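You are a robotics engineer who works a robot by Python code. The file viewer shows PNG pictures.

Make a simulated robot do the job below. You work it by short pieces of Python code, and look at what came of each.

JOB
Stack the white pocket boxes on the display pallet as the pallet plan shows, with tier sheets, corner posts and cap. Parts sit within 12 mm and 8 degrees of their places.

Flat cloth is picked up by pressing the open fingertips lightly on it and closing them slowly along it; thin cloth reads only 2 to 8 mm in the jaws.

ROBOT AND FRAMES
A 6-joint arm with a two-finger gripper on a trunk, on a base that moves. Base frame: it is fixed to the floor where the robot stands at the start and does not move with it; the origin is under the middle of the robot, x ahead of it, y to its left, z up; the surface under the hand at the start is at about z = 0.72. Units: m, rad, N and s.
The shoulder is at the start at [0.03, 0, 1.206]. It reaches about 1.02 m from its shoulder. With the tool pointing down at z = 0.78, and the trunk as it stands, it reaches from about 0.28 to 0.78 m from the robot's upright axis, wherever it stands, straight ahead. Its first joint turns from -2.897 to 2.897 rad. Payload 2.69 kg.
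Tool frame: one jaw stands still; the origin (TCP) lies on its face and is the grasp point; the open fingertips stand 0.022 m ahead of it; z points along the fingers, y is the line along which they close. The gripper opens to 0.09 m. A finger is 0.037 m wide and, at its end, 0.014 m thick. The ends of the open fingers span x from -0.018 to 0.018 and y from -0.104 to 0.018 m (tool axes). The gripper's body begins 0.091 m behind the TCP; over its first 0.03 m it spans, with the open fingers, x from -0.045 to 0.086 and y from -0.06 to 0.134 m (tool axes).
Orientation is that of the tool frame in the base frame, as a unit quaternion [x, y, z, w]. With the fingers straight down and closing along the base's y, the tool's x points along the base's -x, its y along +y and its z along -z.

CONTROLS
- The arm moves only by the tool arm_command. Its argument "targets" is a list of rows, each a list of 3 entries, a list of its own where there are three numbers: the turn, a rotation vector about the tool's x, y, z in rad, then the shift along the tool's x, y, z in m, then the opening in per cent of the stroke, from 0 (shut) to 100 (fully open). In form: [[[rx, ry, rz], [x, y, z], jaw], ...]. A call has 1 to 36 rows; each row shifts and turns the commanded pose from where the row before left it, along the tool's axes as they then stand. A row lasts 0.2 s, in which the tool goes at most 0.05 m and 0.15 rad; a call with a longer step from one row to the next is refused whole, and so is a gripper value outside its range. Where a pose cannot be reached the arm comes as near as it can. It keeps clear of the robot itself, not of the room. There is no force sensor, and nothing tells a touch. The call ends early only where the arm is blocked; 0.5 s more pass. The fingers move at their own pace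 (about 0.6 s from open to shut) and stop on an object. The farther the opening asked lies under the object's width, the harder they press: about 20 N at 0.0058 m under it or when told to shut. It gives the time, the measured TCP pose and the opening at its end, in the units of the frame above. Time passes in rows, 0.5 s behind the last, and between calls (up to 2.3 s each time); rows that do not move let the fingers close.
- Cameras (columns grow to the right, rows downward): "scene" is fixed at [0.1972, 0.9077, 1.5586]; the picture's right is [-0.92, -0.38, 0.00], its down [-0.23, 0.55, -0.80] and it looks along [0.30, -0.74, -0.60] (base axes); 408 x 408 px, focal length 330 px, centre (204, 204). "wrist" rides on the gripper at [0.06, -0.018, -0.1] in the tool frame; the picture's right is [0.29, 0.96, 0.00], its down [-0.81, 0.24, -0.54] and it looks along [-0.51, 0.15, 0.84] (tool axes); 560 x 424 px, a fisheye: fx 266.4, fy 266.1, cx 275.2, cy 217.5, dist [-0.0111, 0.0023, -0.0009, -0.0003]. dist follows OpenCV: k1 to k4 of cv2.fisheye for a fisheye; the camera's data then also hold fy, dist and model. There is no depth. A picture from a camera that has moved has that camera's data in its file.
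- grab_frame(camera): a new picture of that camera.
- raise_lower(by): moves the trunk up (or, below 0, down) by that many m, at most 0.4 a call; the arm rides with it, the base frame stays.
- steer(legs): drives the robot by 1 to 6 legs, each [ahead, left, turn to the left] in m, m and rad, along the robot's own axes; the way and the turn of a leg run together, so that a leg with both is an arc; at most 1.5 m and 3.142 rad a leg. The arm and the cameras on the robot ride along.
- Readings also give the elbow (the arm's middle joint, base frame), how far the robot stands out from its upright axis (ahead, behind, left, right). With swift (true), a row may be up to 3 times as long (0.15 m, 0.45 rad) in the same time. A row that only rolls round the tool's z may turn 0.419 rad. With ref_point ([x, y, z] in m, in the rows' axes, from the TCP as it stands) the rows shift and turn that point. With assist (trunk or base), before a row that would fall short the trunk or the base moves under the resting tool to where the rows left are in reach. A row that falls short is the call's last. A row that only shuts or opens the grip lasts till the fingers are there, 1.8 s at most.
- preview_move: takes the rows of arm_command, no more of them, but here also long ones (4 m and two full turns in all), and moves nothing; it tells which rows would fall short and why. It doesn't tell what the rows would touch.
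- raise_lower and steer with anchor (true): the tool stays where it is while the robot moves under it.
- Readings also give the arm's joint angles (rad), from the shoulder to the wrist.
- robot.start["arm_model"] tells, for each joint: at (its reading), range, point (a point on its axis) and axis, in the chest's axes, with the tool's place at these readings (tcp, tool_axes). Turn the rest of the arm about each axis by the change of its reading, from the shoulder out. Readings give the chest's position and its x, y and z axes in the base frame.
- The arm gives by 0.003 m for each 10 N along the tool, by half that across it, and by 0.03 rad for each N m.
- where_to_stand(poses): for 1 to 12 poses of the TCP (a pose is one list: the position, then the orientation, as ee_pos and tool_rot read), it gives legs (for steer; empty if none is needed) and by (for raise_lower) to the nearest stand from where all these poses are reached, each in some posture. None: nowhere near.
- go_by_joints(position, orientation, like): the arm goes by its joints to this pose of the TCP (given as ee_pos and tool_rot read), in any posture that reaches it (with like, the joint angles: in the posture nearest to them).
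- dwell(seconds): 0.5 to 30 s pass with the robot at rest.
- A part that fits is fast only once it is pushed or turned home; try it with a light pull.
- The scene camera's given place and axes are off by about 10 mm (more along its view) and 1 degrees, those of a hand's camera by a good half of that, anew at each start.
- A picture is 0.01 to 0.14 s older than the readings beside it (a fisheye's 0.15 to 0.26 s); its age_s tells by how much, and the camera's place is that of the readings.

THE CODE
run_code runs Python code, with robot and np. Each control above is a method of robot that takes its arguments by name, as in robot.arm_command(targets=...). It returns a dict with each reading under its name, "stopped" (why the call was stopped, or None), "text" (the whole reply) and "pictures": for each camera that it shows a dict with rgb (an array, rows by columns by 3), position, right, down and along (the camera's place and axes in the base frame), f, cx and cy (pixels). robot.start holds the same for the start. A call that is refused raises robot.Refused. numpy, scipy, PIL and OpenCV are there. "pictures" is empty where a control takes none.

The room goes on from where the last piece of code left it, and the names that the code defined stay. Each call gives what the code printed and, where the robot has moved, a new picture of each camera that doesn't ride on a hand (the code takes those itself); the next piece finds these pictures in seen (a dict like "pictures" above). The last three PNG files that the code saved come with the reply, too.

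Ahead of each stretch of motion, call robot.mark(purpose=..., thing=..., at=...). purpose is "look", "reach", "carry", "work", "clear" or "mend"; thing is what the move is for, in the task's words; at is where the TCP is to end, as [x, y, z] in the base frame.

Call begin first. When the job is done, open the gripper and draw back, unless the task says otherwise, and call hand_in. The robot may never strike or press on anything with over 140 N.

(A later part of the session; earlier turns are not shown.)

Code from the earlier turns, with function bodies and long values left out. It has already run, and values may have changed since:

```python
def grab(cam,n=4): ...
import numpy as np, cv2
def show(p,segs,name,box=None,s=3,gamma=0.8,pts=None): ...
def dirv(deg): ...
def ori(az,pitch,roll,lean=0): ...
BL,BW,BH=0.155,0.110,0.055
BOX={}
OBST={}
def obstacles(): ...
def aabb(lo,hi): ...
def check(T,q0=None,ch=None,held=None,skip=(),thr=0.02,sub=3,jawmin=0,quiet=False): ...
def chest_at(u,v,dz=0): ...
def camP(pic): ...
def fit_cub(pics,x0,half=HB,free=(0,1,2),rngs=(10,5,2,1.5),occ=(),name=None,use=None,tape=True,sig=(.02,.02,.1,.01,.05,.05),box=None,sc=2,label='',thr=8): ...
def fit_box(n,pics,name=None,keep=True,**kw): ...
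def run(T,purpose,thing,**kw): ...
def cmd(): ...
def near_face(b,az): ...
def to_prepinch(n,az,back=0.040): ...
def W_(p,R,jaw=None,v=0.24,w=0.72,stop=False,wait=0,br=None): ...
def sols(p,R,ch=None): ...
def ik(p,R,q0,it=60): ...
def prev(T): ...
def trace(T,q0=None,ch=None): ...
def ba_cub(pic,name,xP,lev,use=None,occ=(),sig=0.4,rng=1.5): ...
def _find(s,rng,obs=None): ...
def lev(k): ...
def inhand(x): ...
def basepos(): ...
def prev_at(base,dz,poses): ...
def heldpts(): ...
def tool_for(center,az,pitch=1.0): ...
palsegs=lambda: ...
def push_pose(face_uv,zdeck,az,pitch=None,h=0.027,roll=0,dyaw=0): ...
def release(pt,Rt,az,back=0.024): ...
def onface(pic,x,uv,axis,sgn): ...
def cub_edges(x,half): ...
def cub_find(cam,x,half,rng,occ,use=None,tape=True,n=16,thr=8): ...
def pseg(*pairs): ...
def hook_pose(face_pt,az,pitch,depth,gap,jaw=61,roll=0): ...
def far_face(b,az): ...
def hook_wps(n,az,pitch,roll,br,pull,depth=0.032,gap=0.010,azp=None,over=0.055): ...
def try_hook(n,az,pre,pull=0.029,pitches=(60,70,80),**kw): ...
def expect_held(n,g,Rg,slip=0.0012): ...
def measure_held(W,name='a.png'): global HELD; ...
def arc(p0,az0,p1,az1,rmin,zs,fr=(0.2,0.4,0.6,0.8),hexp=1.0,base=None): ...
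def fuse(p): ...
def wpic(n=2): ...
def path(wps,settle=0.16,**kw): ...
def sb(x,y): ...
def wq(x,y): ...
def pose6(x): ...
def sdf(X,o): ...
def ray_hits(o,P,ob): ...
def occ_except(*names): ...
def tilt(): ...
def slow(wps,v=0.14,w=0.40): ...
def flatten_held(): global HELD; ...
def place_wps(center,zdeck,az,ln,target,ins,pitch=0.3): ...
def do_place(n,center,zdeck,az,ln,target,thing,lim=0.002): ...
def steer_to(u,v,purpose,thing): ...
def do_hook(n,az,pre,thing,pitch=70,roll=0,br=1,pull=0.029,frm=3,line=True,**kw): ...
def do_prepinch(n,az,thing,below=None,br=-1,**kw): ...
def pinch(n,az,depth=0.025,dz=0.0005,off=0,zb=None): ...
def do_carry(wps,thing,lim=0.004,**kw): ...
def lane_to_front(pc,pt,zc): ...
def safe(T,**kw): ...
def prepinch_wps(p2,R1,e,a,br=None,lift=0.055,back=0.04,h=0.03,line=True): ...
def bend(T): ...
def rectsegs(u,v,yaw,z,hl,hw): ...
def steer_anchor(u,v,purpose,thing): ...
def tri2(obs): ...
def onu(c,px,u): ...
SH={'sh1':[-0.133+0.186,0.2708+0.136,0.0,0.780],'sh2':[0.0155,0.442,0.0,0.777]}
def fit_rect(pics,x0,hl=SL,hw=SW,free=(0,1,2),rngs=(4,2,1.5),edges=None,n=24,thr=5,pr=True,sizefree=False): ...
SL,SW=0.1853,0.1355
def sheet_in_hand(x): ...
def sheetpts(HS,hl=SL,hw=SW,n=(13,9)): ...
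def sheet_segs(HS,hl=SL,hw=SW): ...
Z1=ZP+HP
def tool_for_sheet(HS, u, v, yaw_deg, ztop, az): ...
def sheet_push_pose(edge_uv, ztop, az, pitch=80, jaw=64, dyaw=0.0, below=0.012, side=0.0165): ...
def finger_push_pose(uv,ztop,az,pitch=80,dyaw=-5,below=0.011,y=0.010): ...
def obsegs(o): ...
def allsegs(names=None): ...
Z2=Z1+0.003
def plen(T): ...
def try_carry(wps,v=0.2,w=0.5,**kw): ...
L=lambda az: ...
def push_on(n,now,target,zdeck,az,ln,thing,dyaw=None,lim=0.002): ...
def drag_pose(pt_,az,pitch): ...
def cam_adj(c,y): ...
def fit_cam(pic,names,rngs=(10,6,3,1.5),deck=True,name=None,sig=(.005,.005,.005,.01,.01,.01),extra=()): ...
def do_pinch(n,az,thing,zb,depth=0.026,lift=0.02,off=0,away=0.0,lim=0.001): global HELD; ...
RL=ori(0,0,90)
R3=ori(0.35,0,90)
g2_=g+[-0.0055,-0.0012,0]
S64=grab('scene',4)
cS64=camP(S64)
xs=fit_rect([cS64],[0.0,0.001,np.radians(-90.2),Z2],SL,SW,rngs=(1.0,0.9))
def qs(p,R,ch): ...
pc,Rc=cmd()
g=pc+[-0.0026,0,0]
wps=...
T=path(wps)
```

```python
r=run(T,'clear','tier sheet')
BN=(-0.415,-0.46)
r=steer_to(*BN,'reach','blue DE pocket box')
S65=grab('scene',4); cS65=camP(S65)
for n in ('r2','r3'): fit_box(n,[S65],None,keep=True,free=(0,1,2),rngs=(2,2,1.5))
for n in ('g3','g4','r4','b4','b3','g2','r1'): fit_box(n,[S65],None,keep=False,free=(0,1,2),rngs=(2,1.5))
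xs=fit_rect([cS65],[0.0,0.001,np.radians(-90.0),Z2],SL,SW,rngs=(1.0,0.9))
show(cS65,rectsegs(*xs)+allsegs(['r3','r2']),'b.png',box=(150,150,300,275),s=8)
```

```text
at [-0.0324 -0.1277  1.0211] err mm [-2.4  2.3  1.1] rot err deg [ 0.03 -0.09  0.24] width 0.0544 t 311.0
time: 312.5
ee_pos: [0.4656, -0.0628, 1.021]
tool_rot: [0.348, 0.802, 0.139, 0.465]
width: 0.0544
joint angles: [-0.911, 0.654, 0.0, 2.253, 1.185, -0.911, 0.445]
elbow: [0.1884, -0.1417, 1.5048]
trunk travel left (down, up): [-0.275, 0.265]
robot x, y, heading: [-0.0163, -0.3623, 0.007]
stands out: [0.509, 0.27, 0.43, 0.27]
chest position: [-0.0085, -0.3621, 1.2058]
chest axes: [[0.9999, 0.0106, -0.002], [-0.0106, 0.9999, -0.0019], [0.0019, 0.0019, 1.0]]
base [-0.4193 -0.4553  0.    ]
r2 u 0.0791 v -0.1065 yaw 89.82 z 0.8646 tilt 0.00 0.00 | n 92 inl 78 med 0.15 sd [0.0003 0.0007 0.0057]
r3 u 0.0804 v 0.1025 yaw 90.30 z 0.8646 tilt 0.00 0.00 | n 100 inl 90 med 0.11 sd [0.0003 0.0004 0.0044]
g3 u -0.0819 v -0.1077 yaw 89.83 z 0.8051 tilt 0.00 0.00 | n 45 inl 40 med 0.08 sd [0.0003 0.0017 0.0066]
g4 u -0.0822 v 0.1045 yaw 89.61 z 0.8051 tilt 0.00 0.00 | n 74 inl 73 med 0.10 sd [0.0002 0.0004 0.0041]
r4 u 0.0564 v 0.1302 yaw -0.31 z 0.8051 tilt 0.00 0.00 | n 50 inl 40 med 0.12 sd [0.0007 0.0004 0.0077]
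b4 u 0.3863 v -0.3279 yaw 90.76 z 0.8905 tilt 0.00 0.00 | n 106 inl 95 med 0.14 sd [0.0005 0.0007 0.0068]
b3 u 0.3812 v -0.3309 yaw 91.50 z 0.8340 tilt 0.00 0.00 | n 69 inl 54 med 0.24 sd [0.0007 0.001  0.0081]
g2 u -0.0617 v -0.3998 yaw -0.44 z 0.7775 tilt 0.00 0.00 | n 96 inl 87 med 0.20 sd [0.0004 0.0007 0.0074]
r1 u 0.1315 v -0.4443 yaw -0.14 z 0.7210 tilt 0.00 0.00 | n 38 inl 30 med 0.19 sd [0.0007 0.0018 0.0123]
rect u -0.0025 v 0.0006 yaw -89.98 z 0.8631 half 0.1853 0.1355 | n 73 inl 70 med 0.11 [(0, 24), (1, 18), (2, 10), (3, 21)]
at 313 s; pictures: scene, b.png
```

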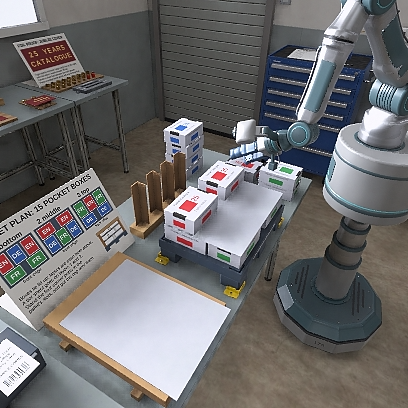

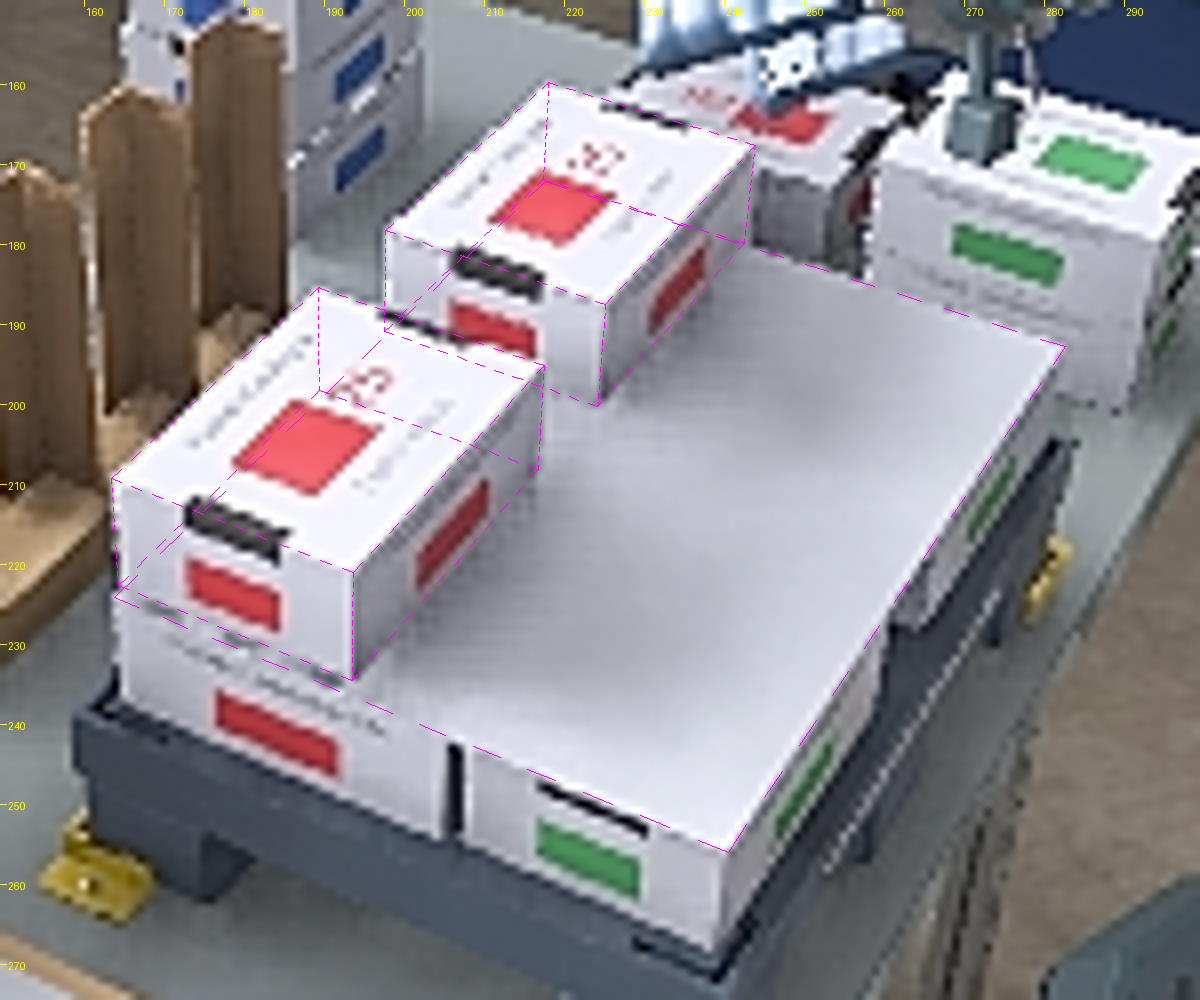

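```python
SH['sh1']=[-0.0015,0.0006,-np.pi/2,Z2]
OBST['shA']=aabb([-0.0015-SW,0.0006-SL,Z1],[-0.0015+SW,0.0006+SL,Z2])
BOX['b4'][0]=0.3873; BOX['b3'][:2]=[0.380,-0.3295]
pc,Rc=cmd()
pre=[W_([0.22,-0.22,1.035],ori(0,36,15),61)]
h,p2,R1=hook_wps('b4',0,56,0,1,0.04,depth=0.026); h[0]['line']=True
T=path(pre+h); check(T,skip=('b4',)); print(prev(T),bend(T))
print(np.round(trace(T),2) if not isinstance(trace(T),tuple) else np.round(trace(T)[0],2))
```

```text
rows 21 unreachable rows [] limit margins [1.97 0.86 0.32 1.69 1.1  2.41] max dq/row [0.11 0.11 0.25 0.22 0.2  0.12] q end [-0.09  1.08  1.2  -0.42  0.3   0.59]
  near: 
every row is in reach 0
0 [ 0.022 -0.099  1.021] az -0 pitch 32 [-0.91  0.65  2.25  1.18 -0.91  0.44] 61
1 [ 0.033 -0.106  1.022] az 0 pitch 32 [-0.87  0.66  2.25  1.16 -0.89  0.42] 61
2 [ 0.063 -0.124  1.024] az 0 pitch 33 [-0.78  0.65  2.24  1.07 -0.86  0.35] 61
3 [ 0.102 -0.148  1.027] az 0 pitch 34 [-0.67  0.64  2.22  0.98 -0.8   0.25] 61
4 [ 0.141 -0.171  1.029] az 0 pitch 34 [-0.57  0.64  2.18  0.89 -0.74  0.14] 61
5 [ 0.179 -0.195  1.032] az 0 pitch 35 [-0.47  0.65  2.13  0.82 -0.68  0.03] 61
6 [ 0.218 -0.216  1.033] az 2 pitch 37 [-0.37  0.66  2.06  0.72 -0.58 -0.03] 61
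7 [ 0.259 -0.232  1.03 ] az 7 pitch 40 [-0.27  0.69  1.96  0.53 -0.42  0.05] 61
8 [ 0.302 -0.246  1.025] az 12 pitch 44 [-0.18  0.74  1.81  0.32 -0.23  0.18] 61
9 [ 0.346 -0.259  1.02 ] az 14 pitch 48 [-0.12  0.81  1.62  0.24 -0.03  0.16] 61
10 [ 0.389 -0.273  1.015] az 14 pitch 52 [-0.08  0.91  1.41  0.14  0.16  0.17] 61
11 [ 0.432 -0.286  1.01 ] az 10 pitch 55 [-0.07  1.02  1.16 -0.04  0.35  0.27] 61
12 [ 0.46  -0.295  0.999] az 3 pitch 56 [-0.07  1.12  0.97 -0.19  0.47  0.35] 61
13 [ 0.467 -0.297  0.977] az -0 pitch 56 [-0.08  1.18  0.91 -0.25  0.48  0.39] 61
14 [ 0.465 -0.297  0.957] az -0 pitch 56 [-0.08  1.2   0.92 -0.26  0.45  0.41] 61
15 [ 0.457 -0.297  0.951] az -0 pitch 56 [-0.08  1.19  0.97 -0.29  0.42  0.44] 61
16 [ 0.448 -0.297  0.951] az -0 pitch 56 [-0.08  1.16  1.03 -0.31  0.39  0.47] 61
17 [ 0.438 -0.297  0.951] az -0 pitch 56 [-0.08  1.13  1.09 -0.34  0.36  0.5 ] 61
18 [ 0.429 -0.297  0.952] az -0 pitch 56 [-0.09  1.11  1.14 -0.37  0.33  0.54] 61
19 [ 0.421 -0.297  0.952] az -0 pitch 56 [-0.09  1.09  1.18 -0.4   0.31  0.57] 61
20 [ 0.417 -0.297  0.952] az -0 pitch 56 [-0.09  1.08  1.2  -0.42  0.31  0.59] 61
21 [ 0.417 -0.297  0.952] az -0 pitch 56 [-0.09  1.08  1.2  -0.42  0.3   0.59] 61
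0 [ 0.022 -0.099  1.021] az -0 pitch 32 [-0.91  0.65  2.25  1.18 -0.91  0.44] 61
1 [ 0.033 -0.106  1.022] az 0 pitch 32 [-0.87  0.66  2.25  1.16 -0.89  0.42] 61
2 [ 0.063 -0.124  1.024] az 0 pitch 33 [-0.78  0.65  2.24  1.07 -0.86  0.35] 61
3 [ 0.102 -0.148  1.027] az 0 pitch 34 [-0.67  0.64  2.22  0.98 -0.8   0.25] 61
4 [ 0.141 -0.171  1.029] az 0 pitch 34 [-0.57  0.64  2.18  0.89 -0.74  0.14] 61
5 [ 0.179 -0.195  1.032] az 0 pitch 35 [-0.47  0.65  2.13  0.82 -0.68  0.03] 61
6 [ 0.218 -0.216  1.033] az 2 pitch 37 [-0.37  0.66  2.06  0.72 -0.58 -0.03] 61
7 [ 0.259 -0.232  1.03 ] az 7 pitch 40 [-0.27  0.69  1.96  0.53 -0.42  0.05] 61
8 [ 0.302 -0.246  1.025] az 12 pitch 44 [-0.18  0.74  1.81  0.32 -0.23  0.18] 61
9 [ 0.346 -0.259  1.02 ] az 14 pitch 48 [-0.12  0.81  1.62  0.24 -0.03  0.16] 61
10 [ 0.389 -0.273  1.015] az 14 pitch 52 [-0.08  0.91  1.41  0.14  0.16  0.17] 61
11 [ 0.432 -0.286  1.01 ] az 10 pitch 55 [-0.07  1.02  1.16 -0.04  0.35  0.27] 61
12 [ 0.46  -0.295  0.999] az 3 pitch 56 [-0.07  1.12  0.97 -0.19  0.47  0.35] 61
13 [ 0.467 -0.297  0.977] az -0 pitch 56 [-0.08  1.18  0.91 -0.25  0.48  0.39] 61
14 [ 0.465 -0.297  0.957] az -0 pitch 56 [-0.08  1.2   0.92 -0.26  0.45  0.41] 61
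15 [ 0.457 -0.297  0.951] az -0 pitch 56 [-0.08  1.19  0.97 -0.29  0.42  0.44] 61
16 [ 0.448 -0.297  0.951] az -0 pitch 56 [-0.08  1.16  1.03 -0.31  0.39  0.47] 61
17 [ 0.438 -0.297  0.951] az -0 pitch 56 [-0.08  1.13  1.09 -0.34  0.36  0.5 ] 61
18 [ 0.429 -0.297  0.952] az -0 pitch 56 [-0.09  1.11  1.14 -0.37  0.33  0.54] 61
19 [ 0.421 -0.297  0.952] az -0 pitch 56 [-0.09  1.09  1.18 -0.4   0.31  0.57] 61
20 [ 0.417 -0.297  0.952] az -0 pitch 56 [-0.09  1.08  1.2  -0.42  0.31  0.59] 61
21 [ 0.417 -0.297  0.952] az -0 pitch 56 [-0.09  1.08  1.2  -0.42  0.3   0.59] 61
Traceback (most recent call last):
  File "code156", line 9, in <module>
    print(np.round(trace(T),2) if not isinstance(trace(T),tuple) else np.round(trace(T)[0],2))
          ~~~~~~~~^^^^^^^^^^^^
TypeError: unsupported operand type(s) for *: 'NoneType' and 'float'
at 313 s; pictures: scene
```

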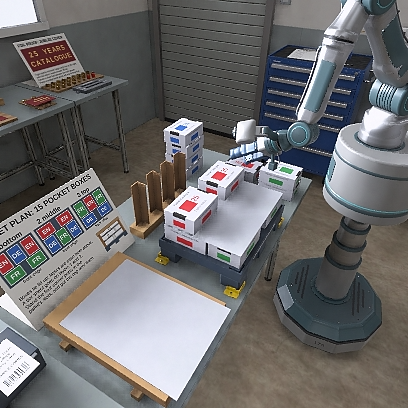

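```python
W66=do_hook('b4',0,pre,'blue DE pocket box',pitch=56,roll=0,br=1,pull=0.042,frm=0,depth=0.026,gap=0.011)
S66=grab('scene',4)
for n in ('b4','b3'): fit_box(n,[S66],None,keep=False,free=(0,1,2),rngs=(2,1.5))
```

```text
rows 16 unreachable rows [] limit margins [1.97 0.84 0.32 1.69 1.1  2.57] max dq/row [0.11 0.11 0.24 0.22 0.19 0.13] q end [-0.08  1.22  0.89 -0.26  0.46  0.41]
  near: mov-b4 5mm@15, fix-b4 7mm@15
rows 21 unreachable rows [] limit margins [1.97 0.86 0.32 1.69 1.11 2.41] max dq/row [0.11 0.11 0.25 0.2  0.2  0.11] q end [-0.09  1.07  1.21 -0.42  0.3   0.6 ]
  near: 
at [ 0.4185 -0.2965  0.9541] err mm [3.1 0.5 2.2] rot err deg [-0.18 -0.27  0.6 ] width 0.0544 t 316.9
b4 u 0.3497 v -0.3298 yaw 90.92 z 0.8909 tilt 0.00 0.00 | n 18 inl 18 med 0.08 sd [0.0003 0.0001 0.0028 0.0001]
b4 u 0.3487 v -0.3279 yaw 91.20 z 0.8905 tilt 0.00 0.00 | n 109 inl 98 med 0.11 sd [0.0004 0.0007 0.0062]
b3 u 0.3827 v -0.3324 yaw 91.86 z 0.8340 tilt 0.00 0.00 | n 53 inl 41 med 0.19 sd [0.001  0.001  0.0107]
at 317 s; pictures: scene, a.png
```

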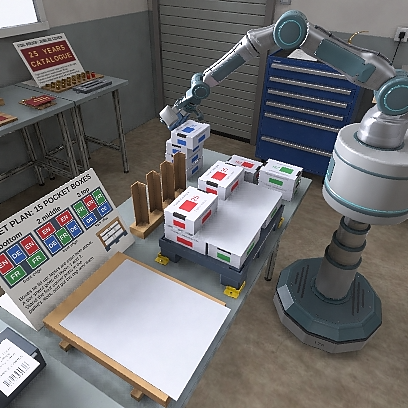

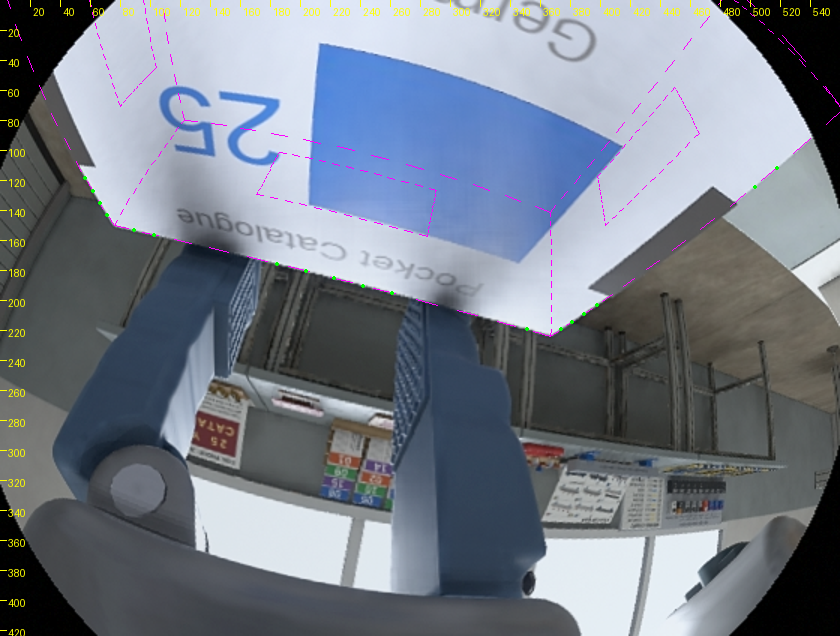

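```python
BOX['b4'][:3]=[0.3493,-0.329,np.radians(90.9)]
e,a,ln=near_face(BOX['b4'],0); pc,Rc=cmd(); wps=prepinch_wps(pc,Rc,e,a,-1,back=0.03); wps[-1]['v']=0.09
T=path(wps); trace(T); safe(T,frm=2)
```

```text
0 [ 0.418 -0.297  0.953] az 0 pitch 56 [-0.1   1.06  1.23 -0.45  0.29  0.61] 61
1 [ 0.421 -0.297  0.96 ] az 0 pitch 56 [-0.09  1.07  1.2  -0.41  0.32  0.58] 61
2 [ 0.419 -0.298  0.984] az 0 pitch 56 [-0.09  1.03  1.21 -0.38  0.34  0.55] 61
3 [ 0.396 -0.303  1.007] az 0 pitch 56 [-0.09  0.93  1.34 -0.42  0.31  0.59] 62
4 [ 0.354 -0.312  1.013] az 0 pitch 56 [-0.09  0.83  1.53 -0.58  0.23  0.75] 63
5 [ 0.31  -0.323  1.015] az 0 pitch 56 [-0.09  0.75  1.71 -0.87  0.16  1.05] 65
6 [ 0.283 -0.329  1.016] az 3 pitch 56 [-0.08  0.7   1.81 -1.03  0.1   1.26] 66
7 [ 0.277 -0.33   1.014] az 8 pitch 56 [-0.06  0.69  1.84 -1.01  0.03  1.34] 67
8 [ 0.276 -0.33   1.011] az 14 pitch 55 [-0.03  0.69  1.86 -0.99 -0.06  1.42] 68
9 [ 0.274 -0.33   1.008] az 20 pitch 54 [-0.    0.7   1.87 -1.19 -0.13  1.73] 69
10 [ 0.273 -0.33   1.006] az 25 pitch 52 [ 0.02  0.7   1.88 -1.14 -0.21  1.78] 70
11 [ 0.271 -0.33   1.003] az 28 pitch 49 [ 0.04  0.71  1.9  -1.06 -0.3   1.8 ] 71
12 [ 0.27 -0.33  1.  ] az 30 pitch 46 [ 0.06  0.73  1.93 -0.93 -0.38  1.79] 72
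13 [ 0.268 -0.33   0.997] az 29 pitch 42 [ 0.06  0.74  1.96 -0.79 -0.47  1.76] 73
14 [ 0.266 -0.33   0.994] az 28 pitch 38 [ 0.06  0.76  2.   -0.63 -0.56  1.73] 74
15 [ 0.264 -0.33   0.99 ] az 24 pitch 35 [ 0.05  0.78  2.04 -0.45 -0.67  1.69] 75
16 [ 0.262 -0.33   0.986] az 19 pitch 31 [ 0.01  0.8   2.08 -0.26 -0.78  1.65] 76
17 [ 0.26  -0.33   0.982] az 13 pitch 27 [-0.03  0.84  2.1  -0.06 -0.9   1.6 ] 76
18 [ 0.258 -0.33   0.978] az 6 pitch 23 [-0.1   0.88  2.11  0.13 -1.02  1.56] 77
19 [ 0.258 -0.33   0.972] az 2 pitch 17 [-0.14  0.95  2.1   0.25 -1.18  1.55] 78
20 [ 0.26  -0.33   0.963] az 1 pitch 10 [-0.15  1.04  2.06  0.27 -1.36  1.56] 79
21 [ 0.263 -0.33   0.954] az 1 pitch 3 [-0.15  1.14  2.    0.26 -1.52  1.57] 80
22 [ 0.264 -0.33   0.951] az 1 pitch 0 [-0.15  1.18  1.98  0.26 -1.58  1.58] 80
23 [ 0.264 -0.33   0.951] az 1 pitch -0 [-0.15  1.18  1.98  0.26 -1.58  1.58] 80
rows 23 unreachable rows [] limit margins [2.72 0.88 0.45 1.67 0.42 1.2 ] max dq/row [0.06 0.1  0.19 0.29 0.19 0.3 ] q end [-0.15  1.18  1.98  0.26 -1.58  1.58]
  near: fix-b4 9mm@22
at 317 s; pictures: scene
```

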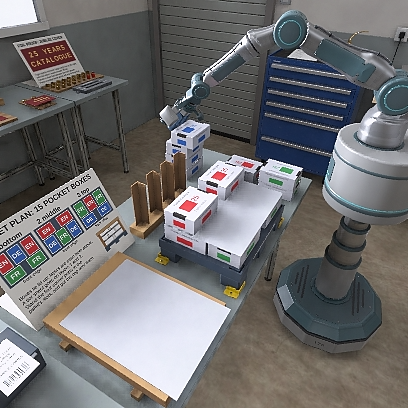

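```python
def prepinch_blue(pc,Rc,e,a,back=0.03,lift=0.05,h=0.035,pit=12):
    d=dirv(a); w=W_(e-d*(back+0.012)+[0,0,h],ori(a,pit,86),80,br=-1); w['line']=True
    return [W_(pc+d*0.008+[0,0,0.014],Rc,v=0.12),W_(pc+[0.004,0,lift],Rc),w,W_(e-d*back+[0,0,0.005],ori(a,0,90),80,v=0.09)]
wps=prepinch_blue(pc,Rc,e,a,lift=0.06,h=0.045); T=path(wps); trace(T); check(T,frm=2); print(prev(T),bend(T))
```

```text
0 [ 0.418 -0.297  0.953] az 0 pitch 56 [-0.1   1.06  1.23 -0.45  0.29  0.61] 61
1 [ 0.421 -0.297  0.96 ] az 0 pitch 56 [-0.09  1.07  1.2  -0.41  0.32  0.58] 61
2 [ 0.423 -0.297  0.984] az 0 pitch 56 [-0.09  1.03  1.2  -0.37  0.35  0.54] 61
3 [ 0.417 -0.298  1.007] az 2 pitch 55 [-0.09  0.98  1.25 -0.32  0.33  0.54] 62
4 [ 0.405 -0.3    1.011] az 6 pitch 53 [-0.07  0.93  1.35 -0.28  0.22  0.6 ] 63
5 [ 0.393 -0.303  1.009] az 9 pitch 50 [-0.06  0.9   1.45 -0.25  0.1   0.69] 65
6 [ 0.38  -0.305  1.008] az 11 pitch 47 [-0.05  0.87  1.55 -0.19 -0.03  0.75] 66
7 [ 0.367 -0.308  1.006] az 13 pitch 44 [-0.04  0.85  1.63 -0.25 -0.15  0.93] 68
8 [ 0.355 -0.31   1.004] az 14 pitch 41 [-0.04  0.84  1.71 -0.22 -0.28  1.01] 69
9 [ 0.342 -0.313  1.003] az 14 pitch 37 [-0.03  0.83  1.79 -0.16 -0.41  1.08] 71
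10 [ 0.328 -0.316  1.001] az 13 pitch 33 [-0.04  0.83  1.86 -0.1  -0.54  1.14] 73
11 [ 0.314 -0.318  0.999] az 12 pitch 29 [-0.05  0.83  1.93 -0.03 -0.68  1.21] 74
12 [ 0.299 -0.321  0.997] az 9 pitch 25 [-0.07  0.85  1.99  0.04 -0.83  1.27] 76
13 [ 0.283 -0.325  0.995] az 7 pitch 21 [-0.09  0.87  2.05  0.12 -0.99  1.35] 77
14 [ 0.266 -0.328  0.992] az 3 pitch 16 [-0.12  0.91  2.1   0.2  -1.16  1.42] 79
15 [ 0.257 -0.33   0.985] az 1 pitch 11 [-0.14  0.98  2.1   0.26 -1.32  1.49] 80
16 [ 0.258 -0.33   0.97 ] az 1 pitch 6 [-0.15  1.06  2.06  0.26 -1.45  1.53] 80
17 [ 0.262 -0.33   0.957] az 1 pitch 2 [-0.15  1.14  2.    0.26 -1.54  1.56] 80
18 [ 0.264 -0.33   0.951] az 1 pitch 0 [-0.15  1.18  1.98  0.26 -1.58  1.58] 80
19 [ 0.264 -0.33   0.95 ] az 1 pitch -0 [-0.15  1.18  1.98  0.26 -1.58  1.58] 80
rows 19 unreachable rows [] limit margins [2.71 0.88 0.46 2.44 0.42 1.43] max dq/row [0.03 0.09 0.1  0.08 0.17 0.18] q end [-0.15  1.18  1.98  0.26 -1.58  1.58]
  near: mov-b4 -16mm@9, fix-b4 9mm@18
every row is in reach 1.5831319703147826
at 317 s; pictures: scene
```

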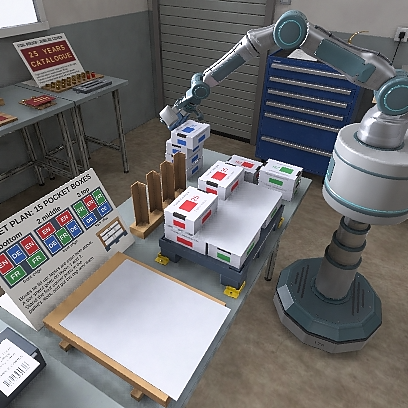

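```python
def prepinch_blue(pc,Rc,e,a,back=0.03,lift=0.07,h=0.07,pit=20,bk=0.012,roll=76):
    d=dirv(a); w=W_(e-d*(back+bk)+[0,0,h],ori(a,pit,roll),78,br=-1); w['line']=True
    return [W_(pc+d*0.008+[0,0,0.014],Rc,v=0.12),W_(pc+[-0.004,0,lift],Rc),w,W_(e-d*(back+0.008)+[0,0,0.015],ori(a,2,90),80),W_(e-d*back+[0,0,0.005],ori(a,0,90),80,v=0.07)]
for lift,h in [(0.07,0.07),(0.075,0.08),(0.08,0.09)]:
    wps=prepinch_blue(pc,Rc,e,a,lift=lift,h=h); T=path(wps); check(T,frm=2)
```

```text
rows 19 unreachable rows [] limit margins [2.71 0.88 0.43 2.44 0.42 1.43] max dq/row [0.03 0.11 0.11 0.1  0.18 0.18] q end [-0.15  1.18  1.98  0.26 -1.58  1.58]
  near: mov-b4 2mm@9, fix-b4 9mm@18
rows 19 unreachable rows [] limit margins [2.71 0.88 0.42 2.44 0.42 1.43] max dq/row [0.03 0.12 0.11 0.1  0.19 0.18] q end [-0.15  1.18  1.98  0.26 -1.58  1.58]
  near: mov-b4 9mm@9, fix-b4 9mm@18
rows 19 unreachable rows [] limit margins [2.71 0.88 0.41 2.44 0.42 1.43] max dq/row [0.03 0.13 0.11 0.1  0.2  0.18] q end [-0.15  1.18  1.98  0.26 -1.58  1.58]
  near: fix-b4 9mm@18, mov-b4 17mm@9
at 317 s; pictures: none, as the robot has not moved
```

```python
safe(T,frm=2); r=run(T,'reach','blue DE pocket box')
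W67=wpic(3)
x=fit_box('b4',[W67],'b.png',free=(0,1,2,3),rngs=(8,5,3,1.5))
x1=fit_box('b3',[W67],None,free=(0,1,2,3),rngs=(8,5,3,1.5))
x2=fit_box('b2',[W67],None,keep=False,free=(0,1,2,3),rngs=(8,5,3,1.5))
print('overhang',(near_face(BOX['b3'],0)[0]-near_face(BOX['b4'],0)[0])@dirv(0))
```

```text
rows 19 unreachable rows [] limit margins [2.71 0.88 0.41 2.44 0.42 1.43] max dq/row [0.03 0.13 0.11 0.1  0.2  0.18] q end [-0.15  1.18  1.98  0.26 -1.58  1.58]
  near: fix-b4 9mm@18, mov-b4 17mm@9
at [ 0.2647 -0.3286  0.9505] err mm [ 0.3  1.7 -0. ] rot err deg [ 0.12 -0.11  0.27] width 0.0719 t 321.8
b4 u 0.3492 v -0.3262 yaw 91.63 z 0.8926 tilt 0.00 0.00 | n 84 inl 77 med 0.14 sd [0.0002 0.0002 0.0029 0.0001]
b3 u 0.3824 v -0.3300 yaw 91.79 z 0.8362 tilt 0.00 0.00 | n 38 inl 35 med 0.14 sd [0.0005 0.0003 0.0054 0.0003]
b2 u 0.3877 v -0.3308 yaw 91.19 z 0.7790 tilt 0.00 0.00 | n 42 inl 36 med 0.17 sd [0.0009 0.0004 0.0065 0.0007]
overhang 0.03320164334110892
at 322 s; pictures: scene, b.png
```

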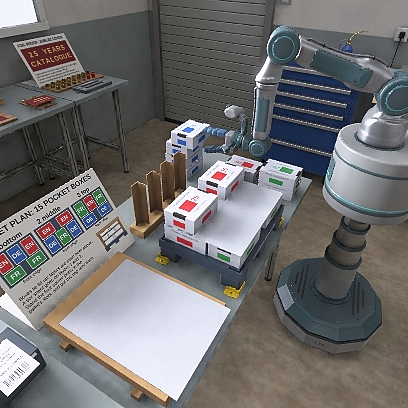

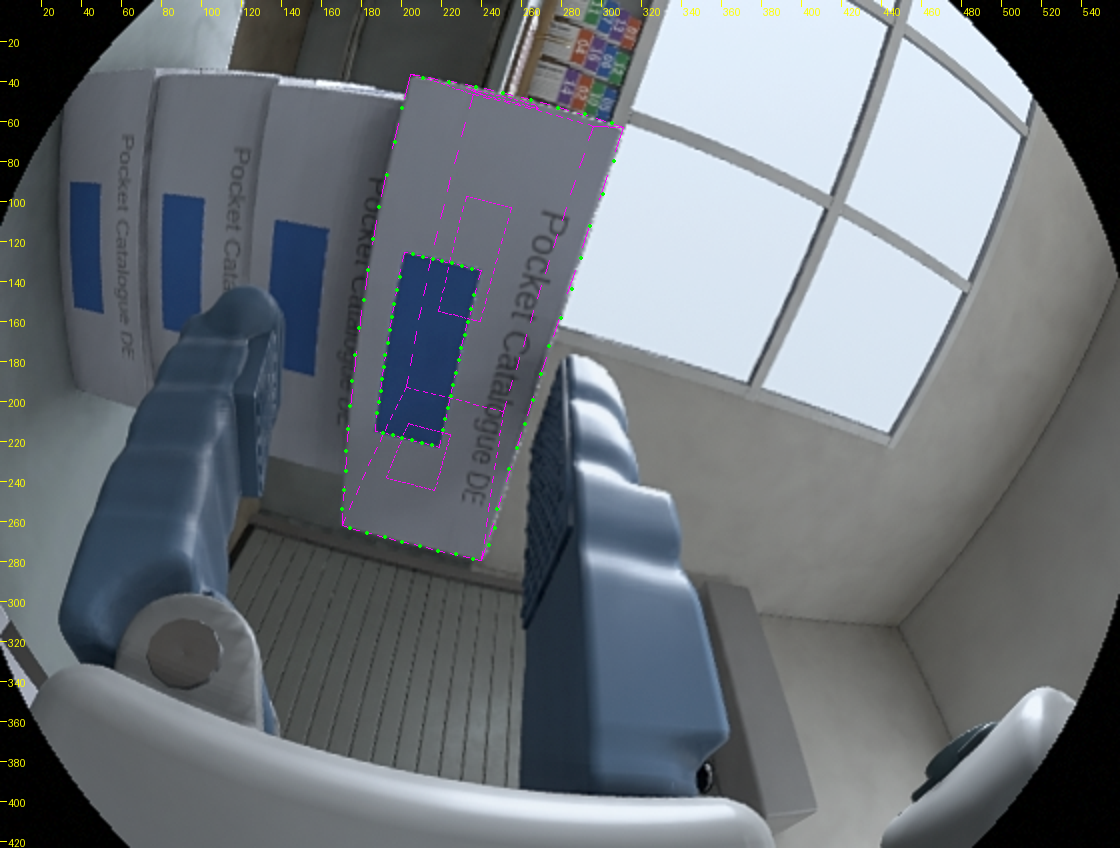

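```python
W68=do_pinch('b4',0,'blue DE pocket box',zb=x[3],depth=0.028,lift=0.025)
ins=flatten_held(); OVH=ins+0.005; print(ins)
cen=(-0.059,-0.185-OVH+BW/2)
pt,Rt=tool_for([cen[0],cen[1],Z2+0.0003],90,0.3); print(pt)
pc,Rc=cmd()
end=[W_(pt+[0.006,-0.006,0.05],L(88)),W_(pt+[0,0,0.02],Rt),W_(pt+[0,0,0.012],Rt,v=0.04)]
A=[W_(pc+[-0.02,0,0.018],L(3)),W_([0.16,-0.30,1.0],L(35)),W_([0.02,-0.255,0.995],L(70))]+end
try_carry(A)
rel,psh=place_wps(cen,Z2,90,BW,(-0.059,0.128),ins)
q0=[q for q in sols(pt,Rt) if q[4]<0][0]
T=path(rel+psh,start=(pt+[0,0,0.012],Rt),q0=q0); check(T,q0=q0,jawmin=61)
```

```text
rows 15 unreachable rows [] limit margins [2.72 0.87 0.59 2.6  0.43 1.43] max dq/row [0.01 0.02 0.03 0.01 0.03 0.01] q end [-0.12  1.13  1.91  0.23 -1.47  1.55]
  near: mov-b3 6mm@6
at [ 0.3    -0.3279  0.9714] err mm [-0.2 -0.2 -1.7] rot err deg [0.23 0.02 0.23] width 0.0583 t 325.6
held u 0.3492 v -0.3276 yaw 91.64 z 0.9154 tilt 0.28 -0.27 | n 76 inl 69 med 0.20 sd [0.0001 0.0001 0.0015 0.0004 0.0075 0.0014]
in hand [-0.0012 -0.0287  0.0497] was [ 0.    -0.028  0.049]
tilt (np.float64(0.24974016631668183), np.float64(-0.0397217084916042)) width 0.0583
0.02730692704677288
[-0.06   -0.2119  0.9196]
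rows 21 len 0.41 bad 0 margin 0.25 bend 1.72 [(('mov', 'b3'), 15), (('held', 'r2'), -13), (('mov', 'shA'), 6), (('mov', 'g3'), 8), (('held', 'shA'), 12), (('held', 'r5'), 15), (('held', 'g3'), 15)]
rows 40 unreachable rows [] limit margins [2.12 0.79 0.07 1.17 0.44 1.73] max dq/row [0.08 0.06 0.06 0.1  0.07 0.16] q end [-0.74  0.85  2.02 -1.12 -0.45  0.43]
  near: mov-shA 6mm@0, mov-g3 7mm@1, fix-shA 10mm@28, fix-g3 13mm@28, fix-g4 13mm@36, mov-r5 13mm@28, mov-b5 13mm@33, mov-g4 14mm@39, body-drum 16mm@23
at 326 s; pictures: scene, a.png
```

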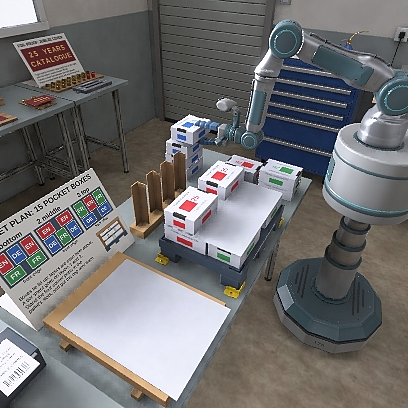

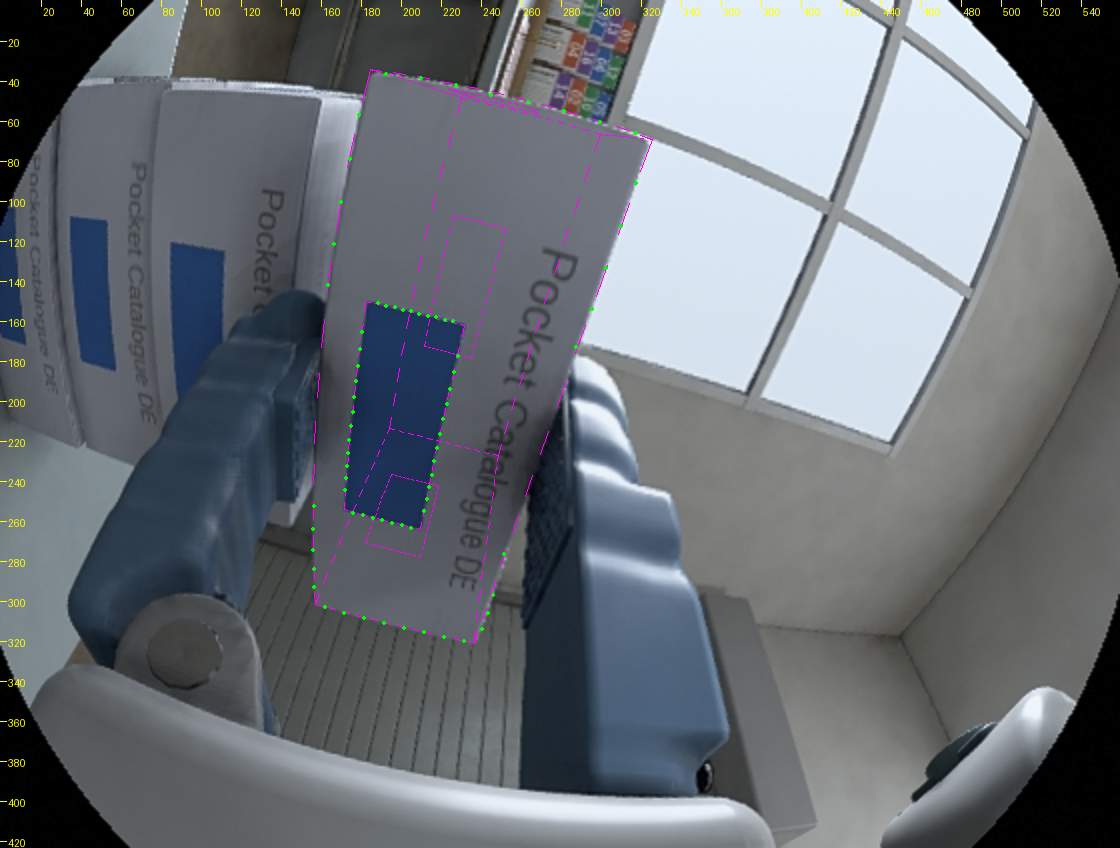

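```python
end=[W_(pt+[-0.008,-0.012,0.066],L(90)),W_(pt+[-0.003,0,0.025],Rt),W_(pt+[-0.001,0,0.012],Rt,v=0.04)]
A=[W_(pc+[-0.02,0,0.018],L(3)),W_([0.16,-0.31,1.0],L(35)),W_([0.01,-0.275,1.0],L(72))]+end
try_carry(A);
print(obstacles().get('drum'))
pp=[w for w in rel][-2:]
print(prev_at(tuple(basepos()),0,[(w['p'],w['R']) for w in pp]))
```

```text
rows 22 len 0.44 bad 0 margin 0.24 bend 1.72 [(('mov', 'b3'), 15), (('held', 'r2'), 1), (('mov', 'shA'), 6), (('mov', 'g3'), 8), (('held', 'shA'), 12), (('held', 'r5'), 15), (('held', 'g3'), 15)]
None
every row is in reach
at 326 s; pictures: scene
```

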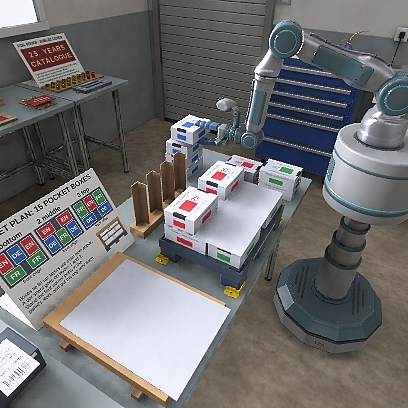

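```python
end=[W_(pt+[-0.012,-0.018,0.078],L(90)),W_(pt+[-0.005,0,0.028],Rt),W_(pt+[-0.001,0,0.012],Rt,v=0.04)]
A=[W_(pc+[-0.02,0,0.018],L(3)),W_([0.16,-0.31,1.0],L(37)),W_([0.005,-0.28,1.008],L(76))]+end
T=try_carry(A)
W69=do_carry(A,'blue DE pocket box',v=0.2,w=0.5,lim=0.0045)
```

```text
rows 23 len 0.45 bad 0 margin 0.23 bend 1.70 [(('mov', 'b3'), 15), (('held', 'r2'), 6), (('mov', 'shA'), 6), (('mov', 'g3'), 8), (('held', 'shA'), 12), (('held', 'r5'), 15), (('held', 'g3'), 15)]
rows 23 unreachable rows [] limit margins [2.56 0.82 0.23 1.26 0.31 1.43] max dq/row [0.05 0.06 0.07 0.15 0.05 0.03] q end [ 0.13  1.24  2.21 -1.57 -1.57  1.27]
  near: mov-shA 6mm@21, held-r2 6mm@22, mov-g3 8mm@22, held-shA 12mm@22, held-g3 15mm@22, held-r5 15mm@22, mov-b3 15mm@0
at [-0.0602 -0.2138  0.9309] err mm [ 0.8 -2.  -0.7] rot err deg [-0.15 -0.51  0.41] width 0.0581 t 330.4
held u -0.0597 v -0.1647 yaw -179.63 z 0.8744 tilt 0.48 0.38 | n 75 inl 65 med 0.17 sd [0.0001 0.0002 0.0016 0.0005 0.009  0.0012]
in hand [-0.0011 -0.0285  0.0495] was [-0.0012 -0.0285  0.0497]
tilt (np.float64(0.12584141457196923), np.float64(-0.0832657195028097)) width 0.0581
at 330 s; pictures: scene, b.png
```

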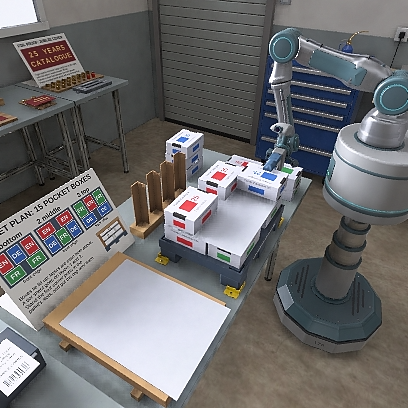

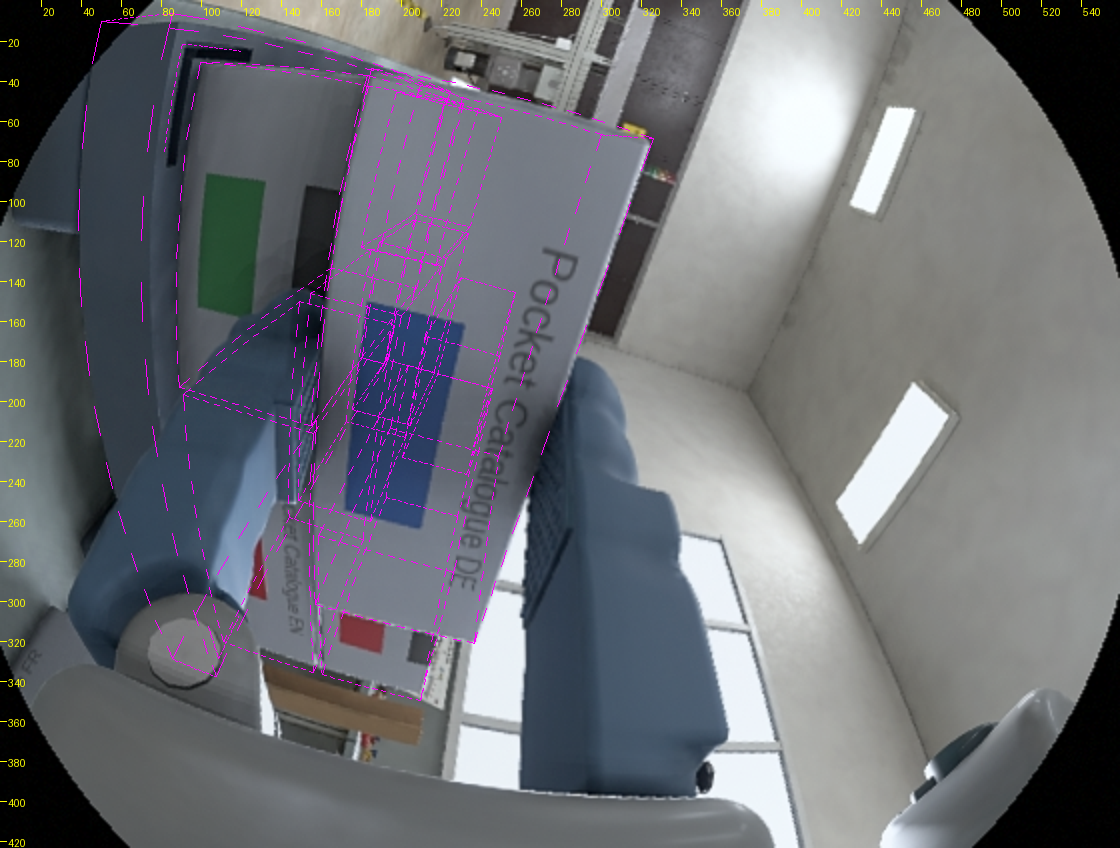

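```python
ins=flatten_held(); OVH=ins+0.005; cen=(-0.059,-0.185-OVH+BW/2)
W70,S70=do_place('b4',cen,Z2,90,BW,(-0.059,-0.04),'blue DE pocket box')
cS70=camP(S70); BOX['b4'][3]=Z2+0.0015
xsn=fit_box('b4',[S70],None,keep=False,free=(0,1,2),rngs=(2,2,1.5))
for n in ('r2','r3'): fit_box(n,[S70],None,keep=False,free=(0,1,2),rngs=(2,1.5))
```

```text
rows 27 unreachable rows [] limit margins [2.6  0.8  0.08 1.17 0.44 1.73] max dq/row [0.05 0.06 0.04 0.09 0.07 0.15] q end [-0.07  0.76  2.49 -1.27 -0.64 -0.18]
  near: mov-g3 8mm@2, mov-shA 8mm@0, body-drum 18mm@23
rows 27 unreachable rows [] limit margins [2.6  0.8  0.08 1.17 0.44 1.73] max dq/row [0.05 0.06 0.04 0.09 0.07 0.15] q end [-0.07  0.76  2.49 -1.27 -0.64 -0.18]
  near: mov-b4 8mm@26, fix-b4 11mm@26, body-drum 18mm@23
rows 33 unreachable rows [] limit margins [2.43 0.8  0.08 1.17 0.44 1.73] max dq/row [0.08 0.06 0.04 0.1  0.08 0.15] q end [-0.44  0.77  2.35 -1.07 -0.6   0.03]
  near: fix-shA 10mm@28, mov-shA 10mm@27, fix-g3 13mm@28, mov-r5 13mm@28, mov-g3 14mm@28, body-drum 18mm@23
at [-0.0878 -0.1206  0.9015] err mm [-0.   0.7  2. ] rot err deg [-0.35  0.1  -0.15] width 0.0552 t 337.3
b4 u -0.0604 v -0.0426 yaw 179.15 z 0.8661 tilt -0.34 0.39 | n 42 inl 41 med 0.10 sd [0.0005 0.0004 0.0189 0.0001 0.0018 0.0064]
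b4 u -0.0572 v -0.0419 yaw 180.91 z 0.8646 tilt 0.00 0.00 | n 94 inl 80 med 0.28 sd [0.0004 0.0005 0.0067]
r2 u 0.0792 v -0.1068 yaw 90.03 z 0.8646 tilt 0.00 0.00 | n 65 inl 58 med 0.10 sd [0.0004 0.0007 0.0072]
r3 u 0.0804 v 0.1025 yaw 90.29 z 0.8646 tilt 0.00 0.00 | n 101 inl 90 med 0.12 sd [0.0003 0.0004 0.0045]
at 337 s; pictures: scene, a.png
```

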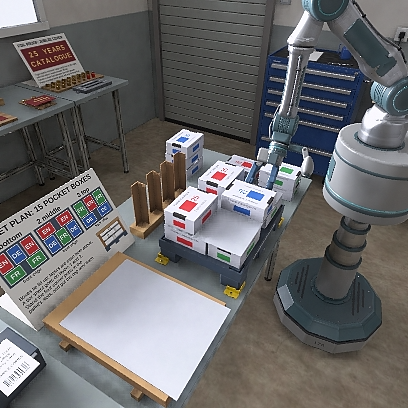

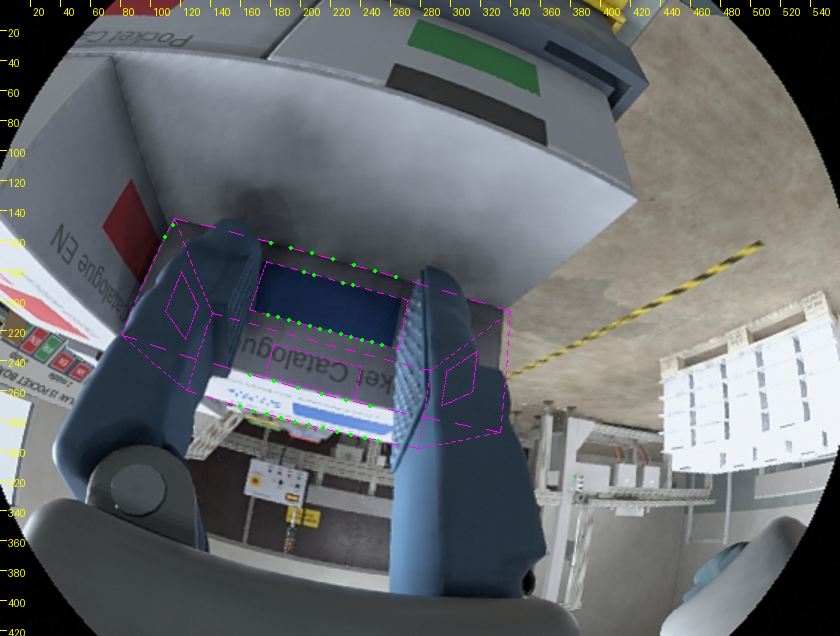

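```python
W71,S71=push_on('b4',(-0.0585,-0.0418),(-0.0585,0.128),Z2,90,BW,'blue DE pocket box')
cS71=camP(S71)
for n in ('r2','r3'): fit_box(n,[S71],None,keep=False,free=(0,1,2),rngs=(2,1.5))
show(cS71,rectsegs(*SH['sh1'],SL,SW)+allsegs(['r3','r2','b4']),'b.png',box=(150,150,300,275),s=8)
```

```text
rows 12 unreachable rows [] limit margins [2.12 1.21 0.22 1.72 1.41 2.55] max dq/row [0.05 0.01 0.05 0.02 0.02 0.06] q end [-0.74  0.85  2.01 -1.14 -0.44  0.45]
  near: fix-shA 10mm@9, mov-shA 10mm@9, fix-g4 13mm@9, mov-b5 13mm@9, fix-g3 13mm@5, mov-g4 14mm@11, mov-r5 14mm@3, mov-g3 14mm@5
at [-0.0897  0.0493  0.8995] err mm [-1.3  0.9  0. ] rot err deg [-0.34  0.05  0.01] width 0.0552 t 339.8
b4 u -0.0615 v 0.1283 yaw 180.12 z 0.8656 tilt -0.22 0.05 | n 46 inl 45 med 0.06 sd [0.0005 0.0004 0.0172 0.0001 0.0017 0.0058]
b4 u -0.0597 v 0.1279 yaw 179.87 z 0.8646 tilt 0.00 0.00 | n 89 inl 76 med 0.15 sd [0.0003 0.0004 0.005 ]
r2 u 0.0795 v -0.1066 yaw 89.95 z 0.8646 tilt 0.00 0.00 | n 87 inl 72 med 0.15 sd [0.0004 0.0007 0.0061]
r3 u 0.0802 v 0.1027 yaw 90.38 z 0.8646 tilt 0.00 0.00 | n 76 inl 76 med 0.11 sd [0.0003 0.0004 0.0053]
at 340 s; pictures: scene, a.png, b.png
```

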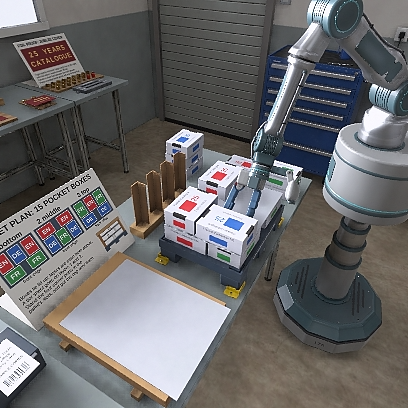

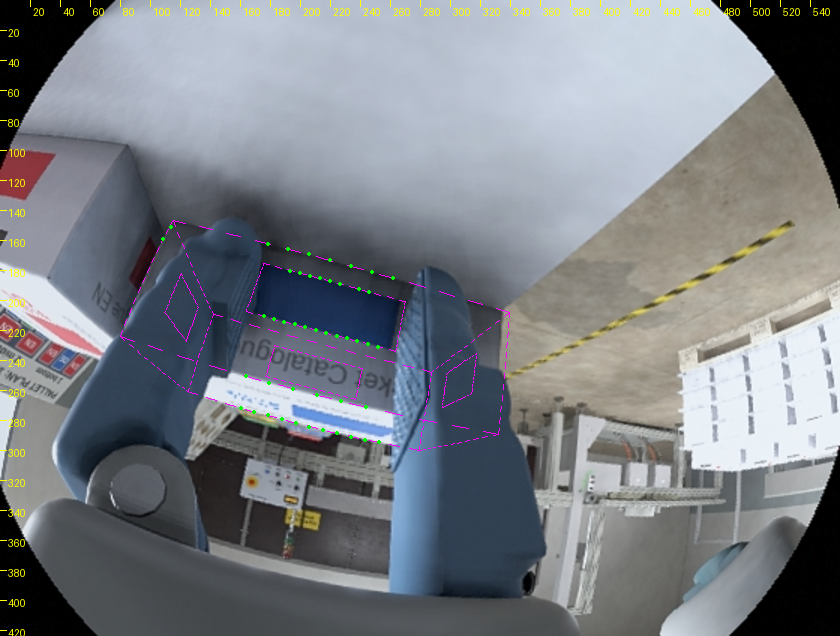

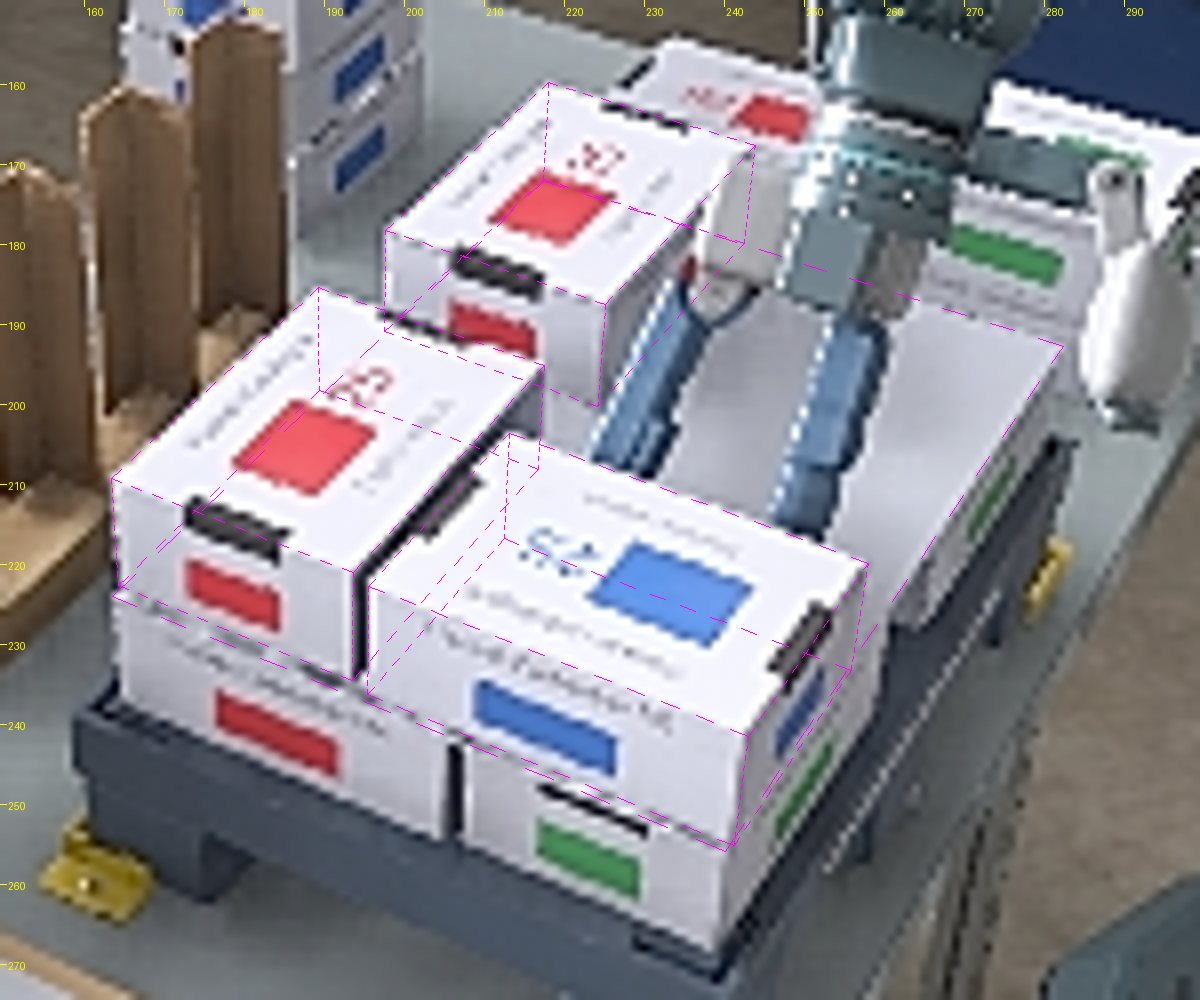

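```python
BOX['b4']=[-0.0603,0.128,0.0,Z2+0.0015]
BOX['g2'][:3]=[-0.0615,-0.398,np.radians(-0.6)]
pc,Rc=cmd(); d=dirv(90)
pre=[W_(pc-d*0.02+[0,0,0.008],Rc,v=0.12),W_([-0.09,-0.17,0.925],ori(91,57,0))]
h,p2,R1=hook_wps('g2',90,58,0,None,0.036,depth=0.028,gap=0.011,over=0.05)
T=path(pre+h); check(T,frm=2,skip=('g2',)); print(prev(T),bend(T)); print(BOX['g1'])
```

```text
rows 18 unreachable rows [] limit margins [2.12 1.11 0.05 1.56 1.39 2.53] max dq/row [0.13 0.08 0.09 0.05 0.03 0.11] q end [ 0.27  0.95  2.45 -1.3  -0.58 -0.47]
  near: body-drum -3mm@15, fix-shA 19mm@2, mov-shA 19mm@2
every row is in reach 0
[np.float64(-0.06095191757819931), np.float64(-0.39869723337286517), np.float64(0.015613638569269925), 0.721]
at 340 s; pictures: scene
```

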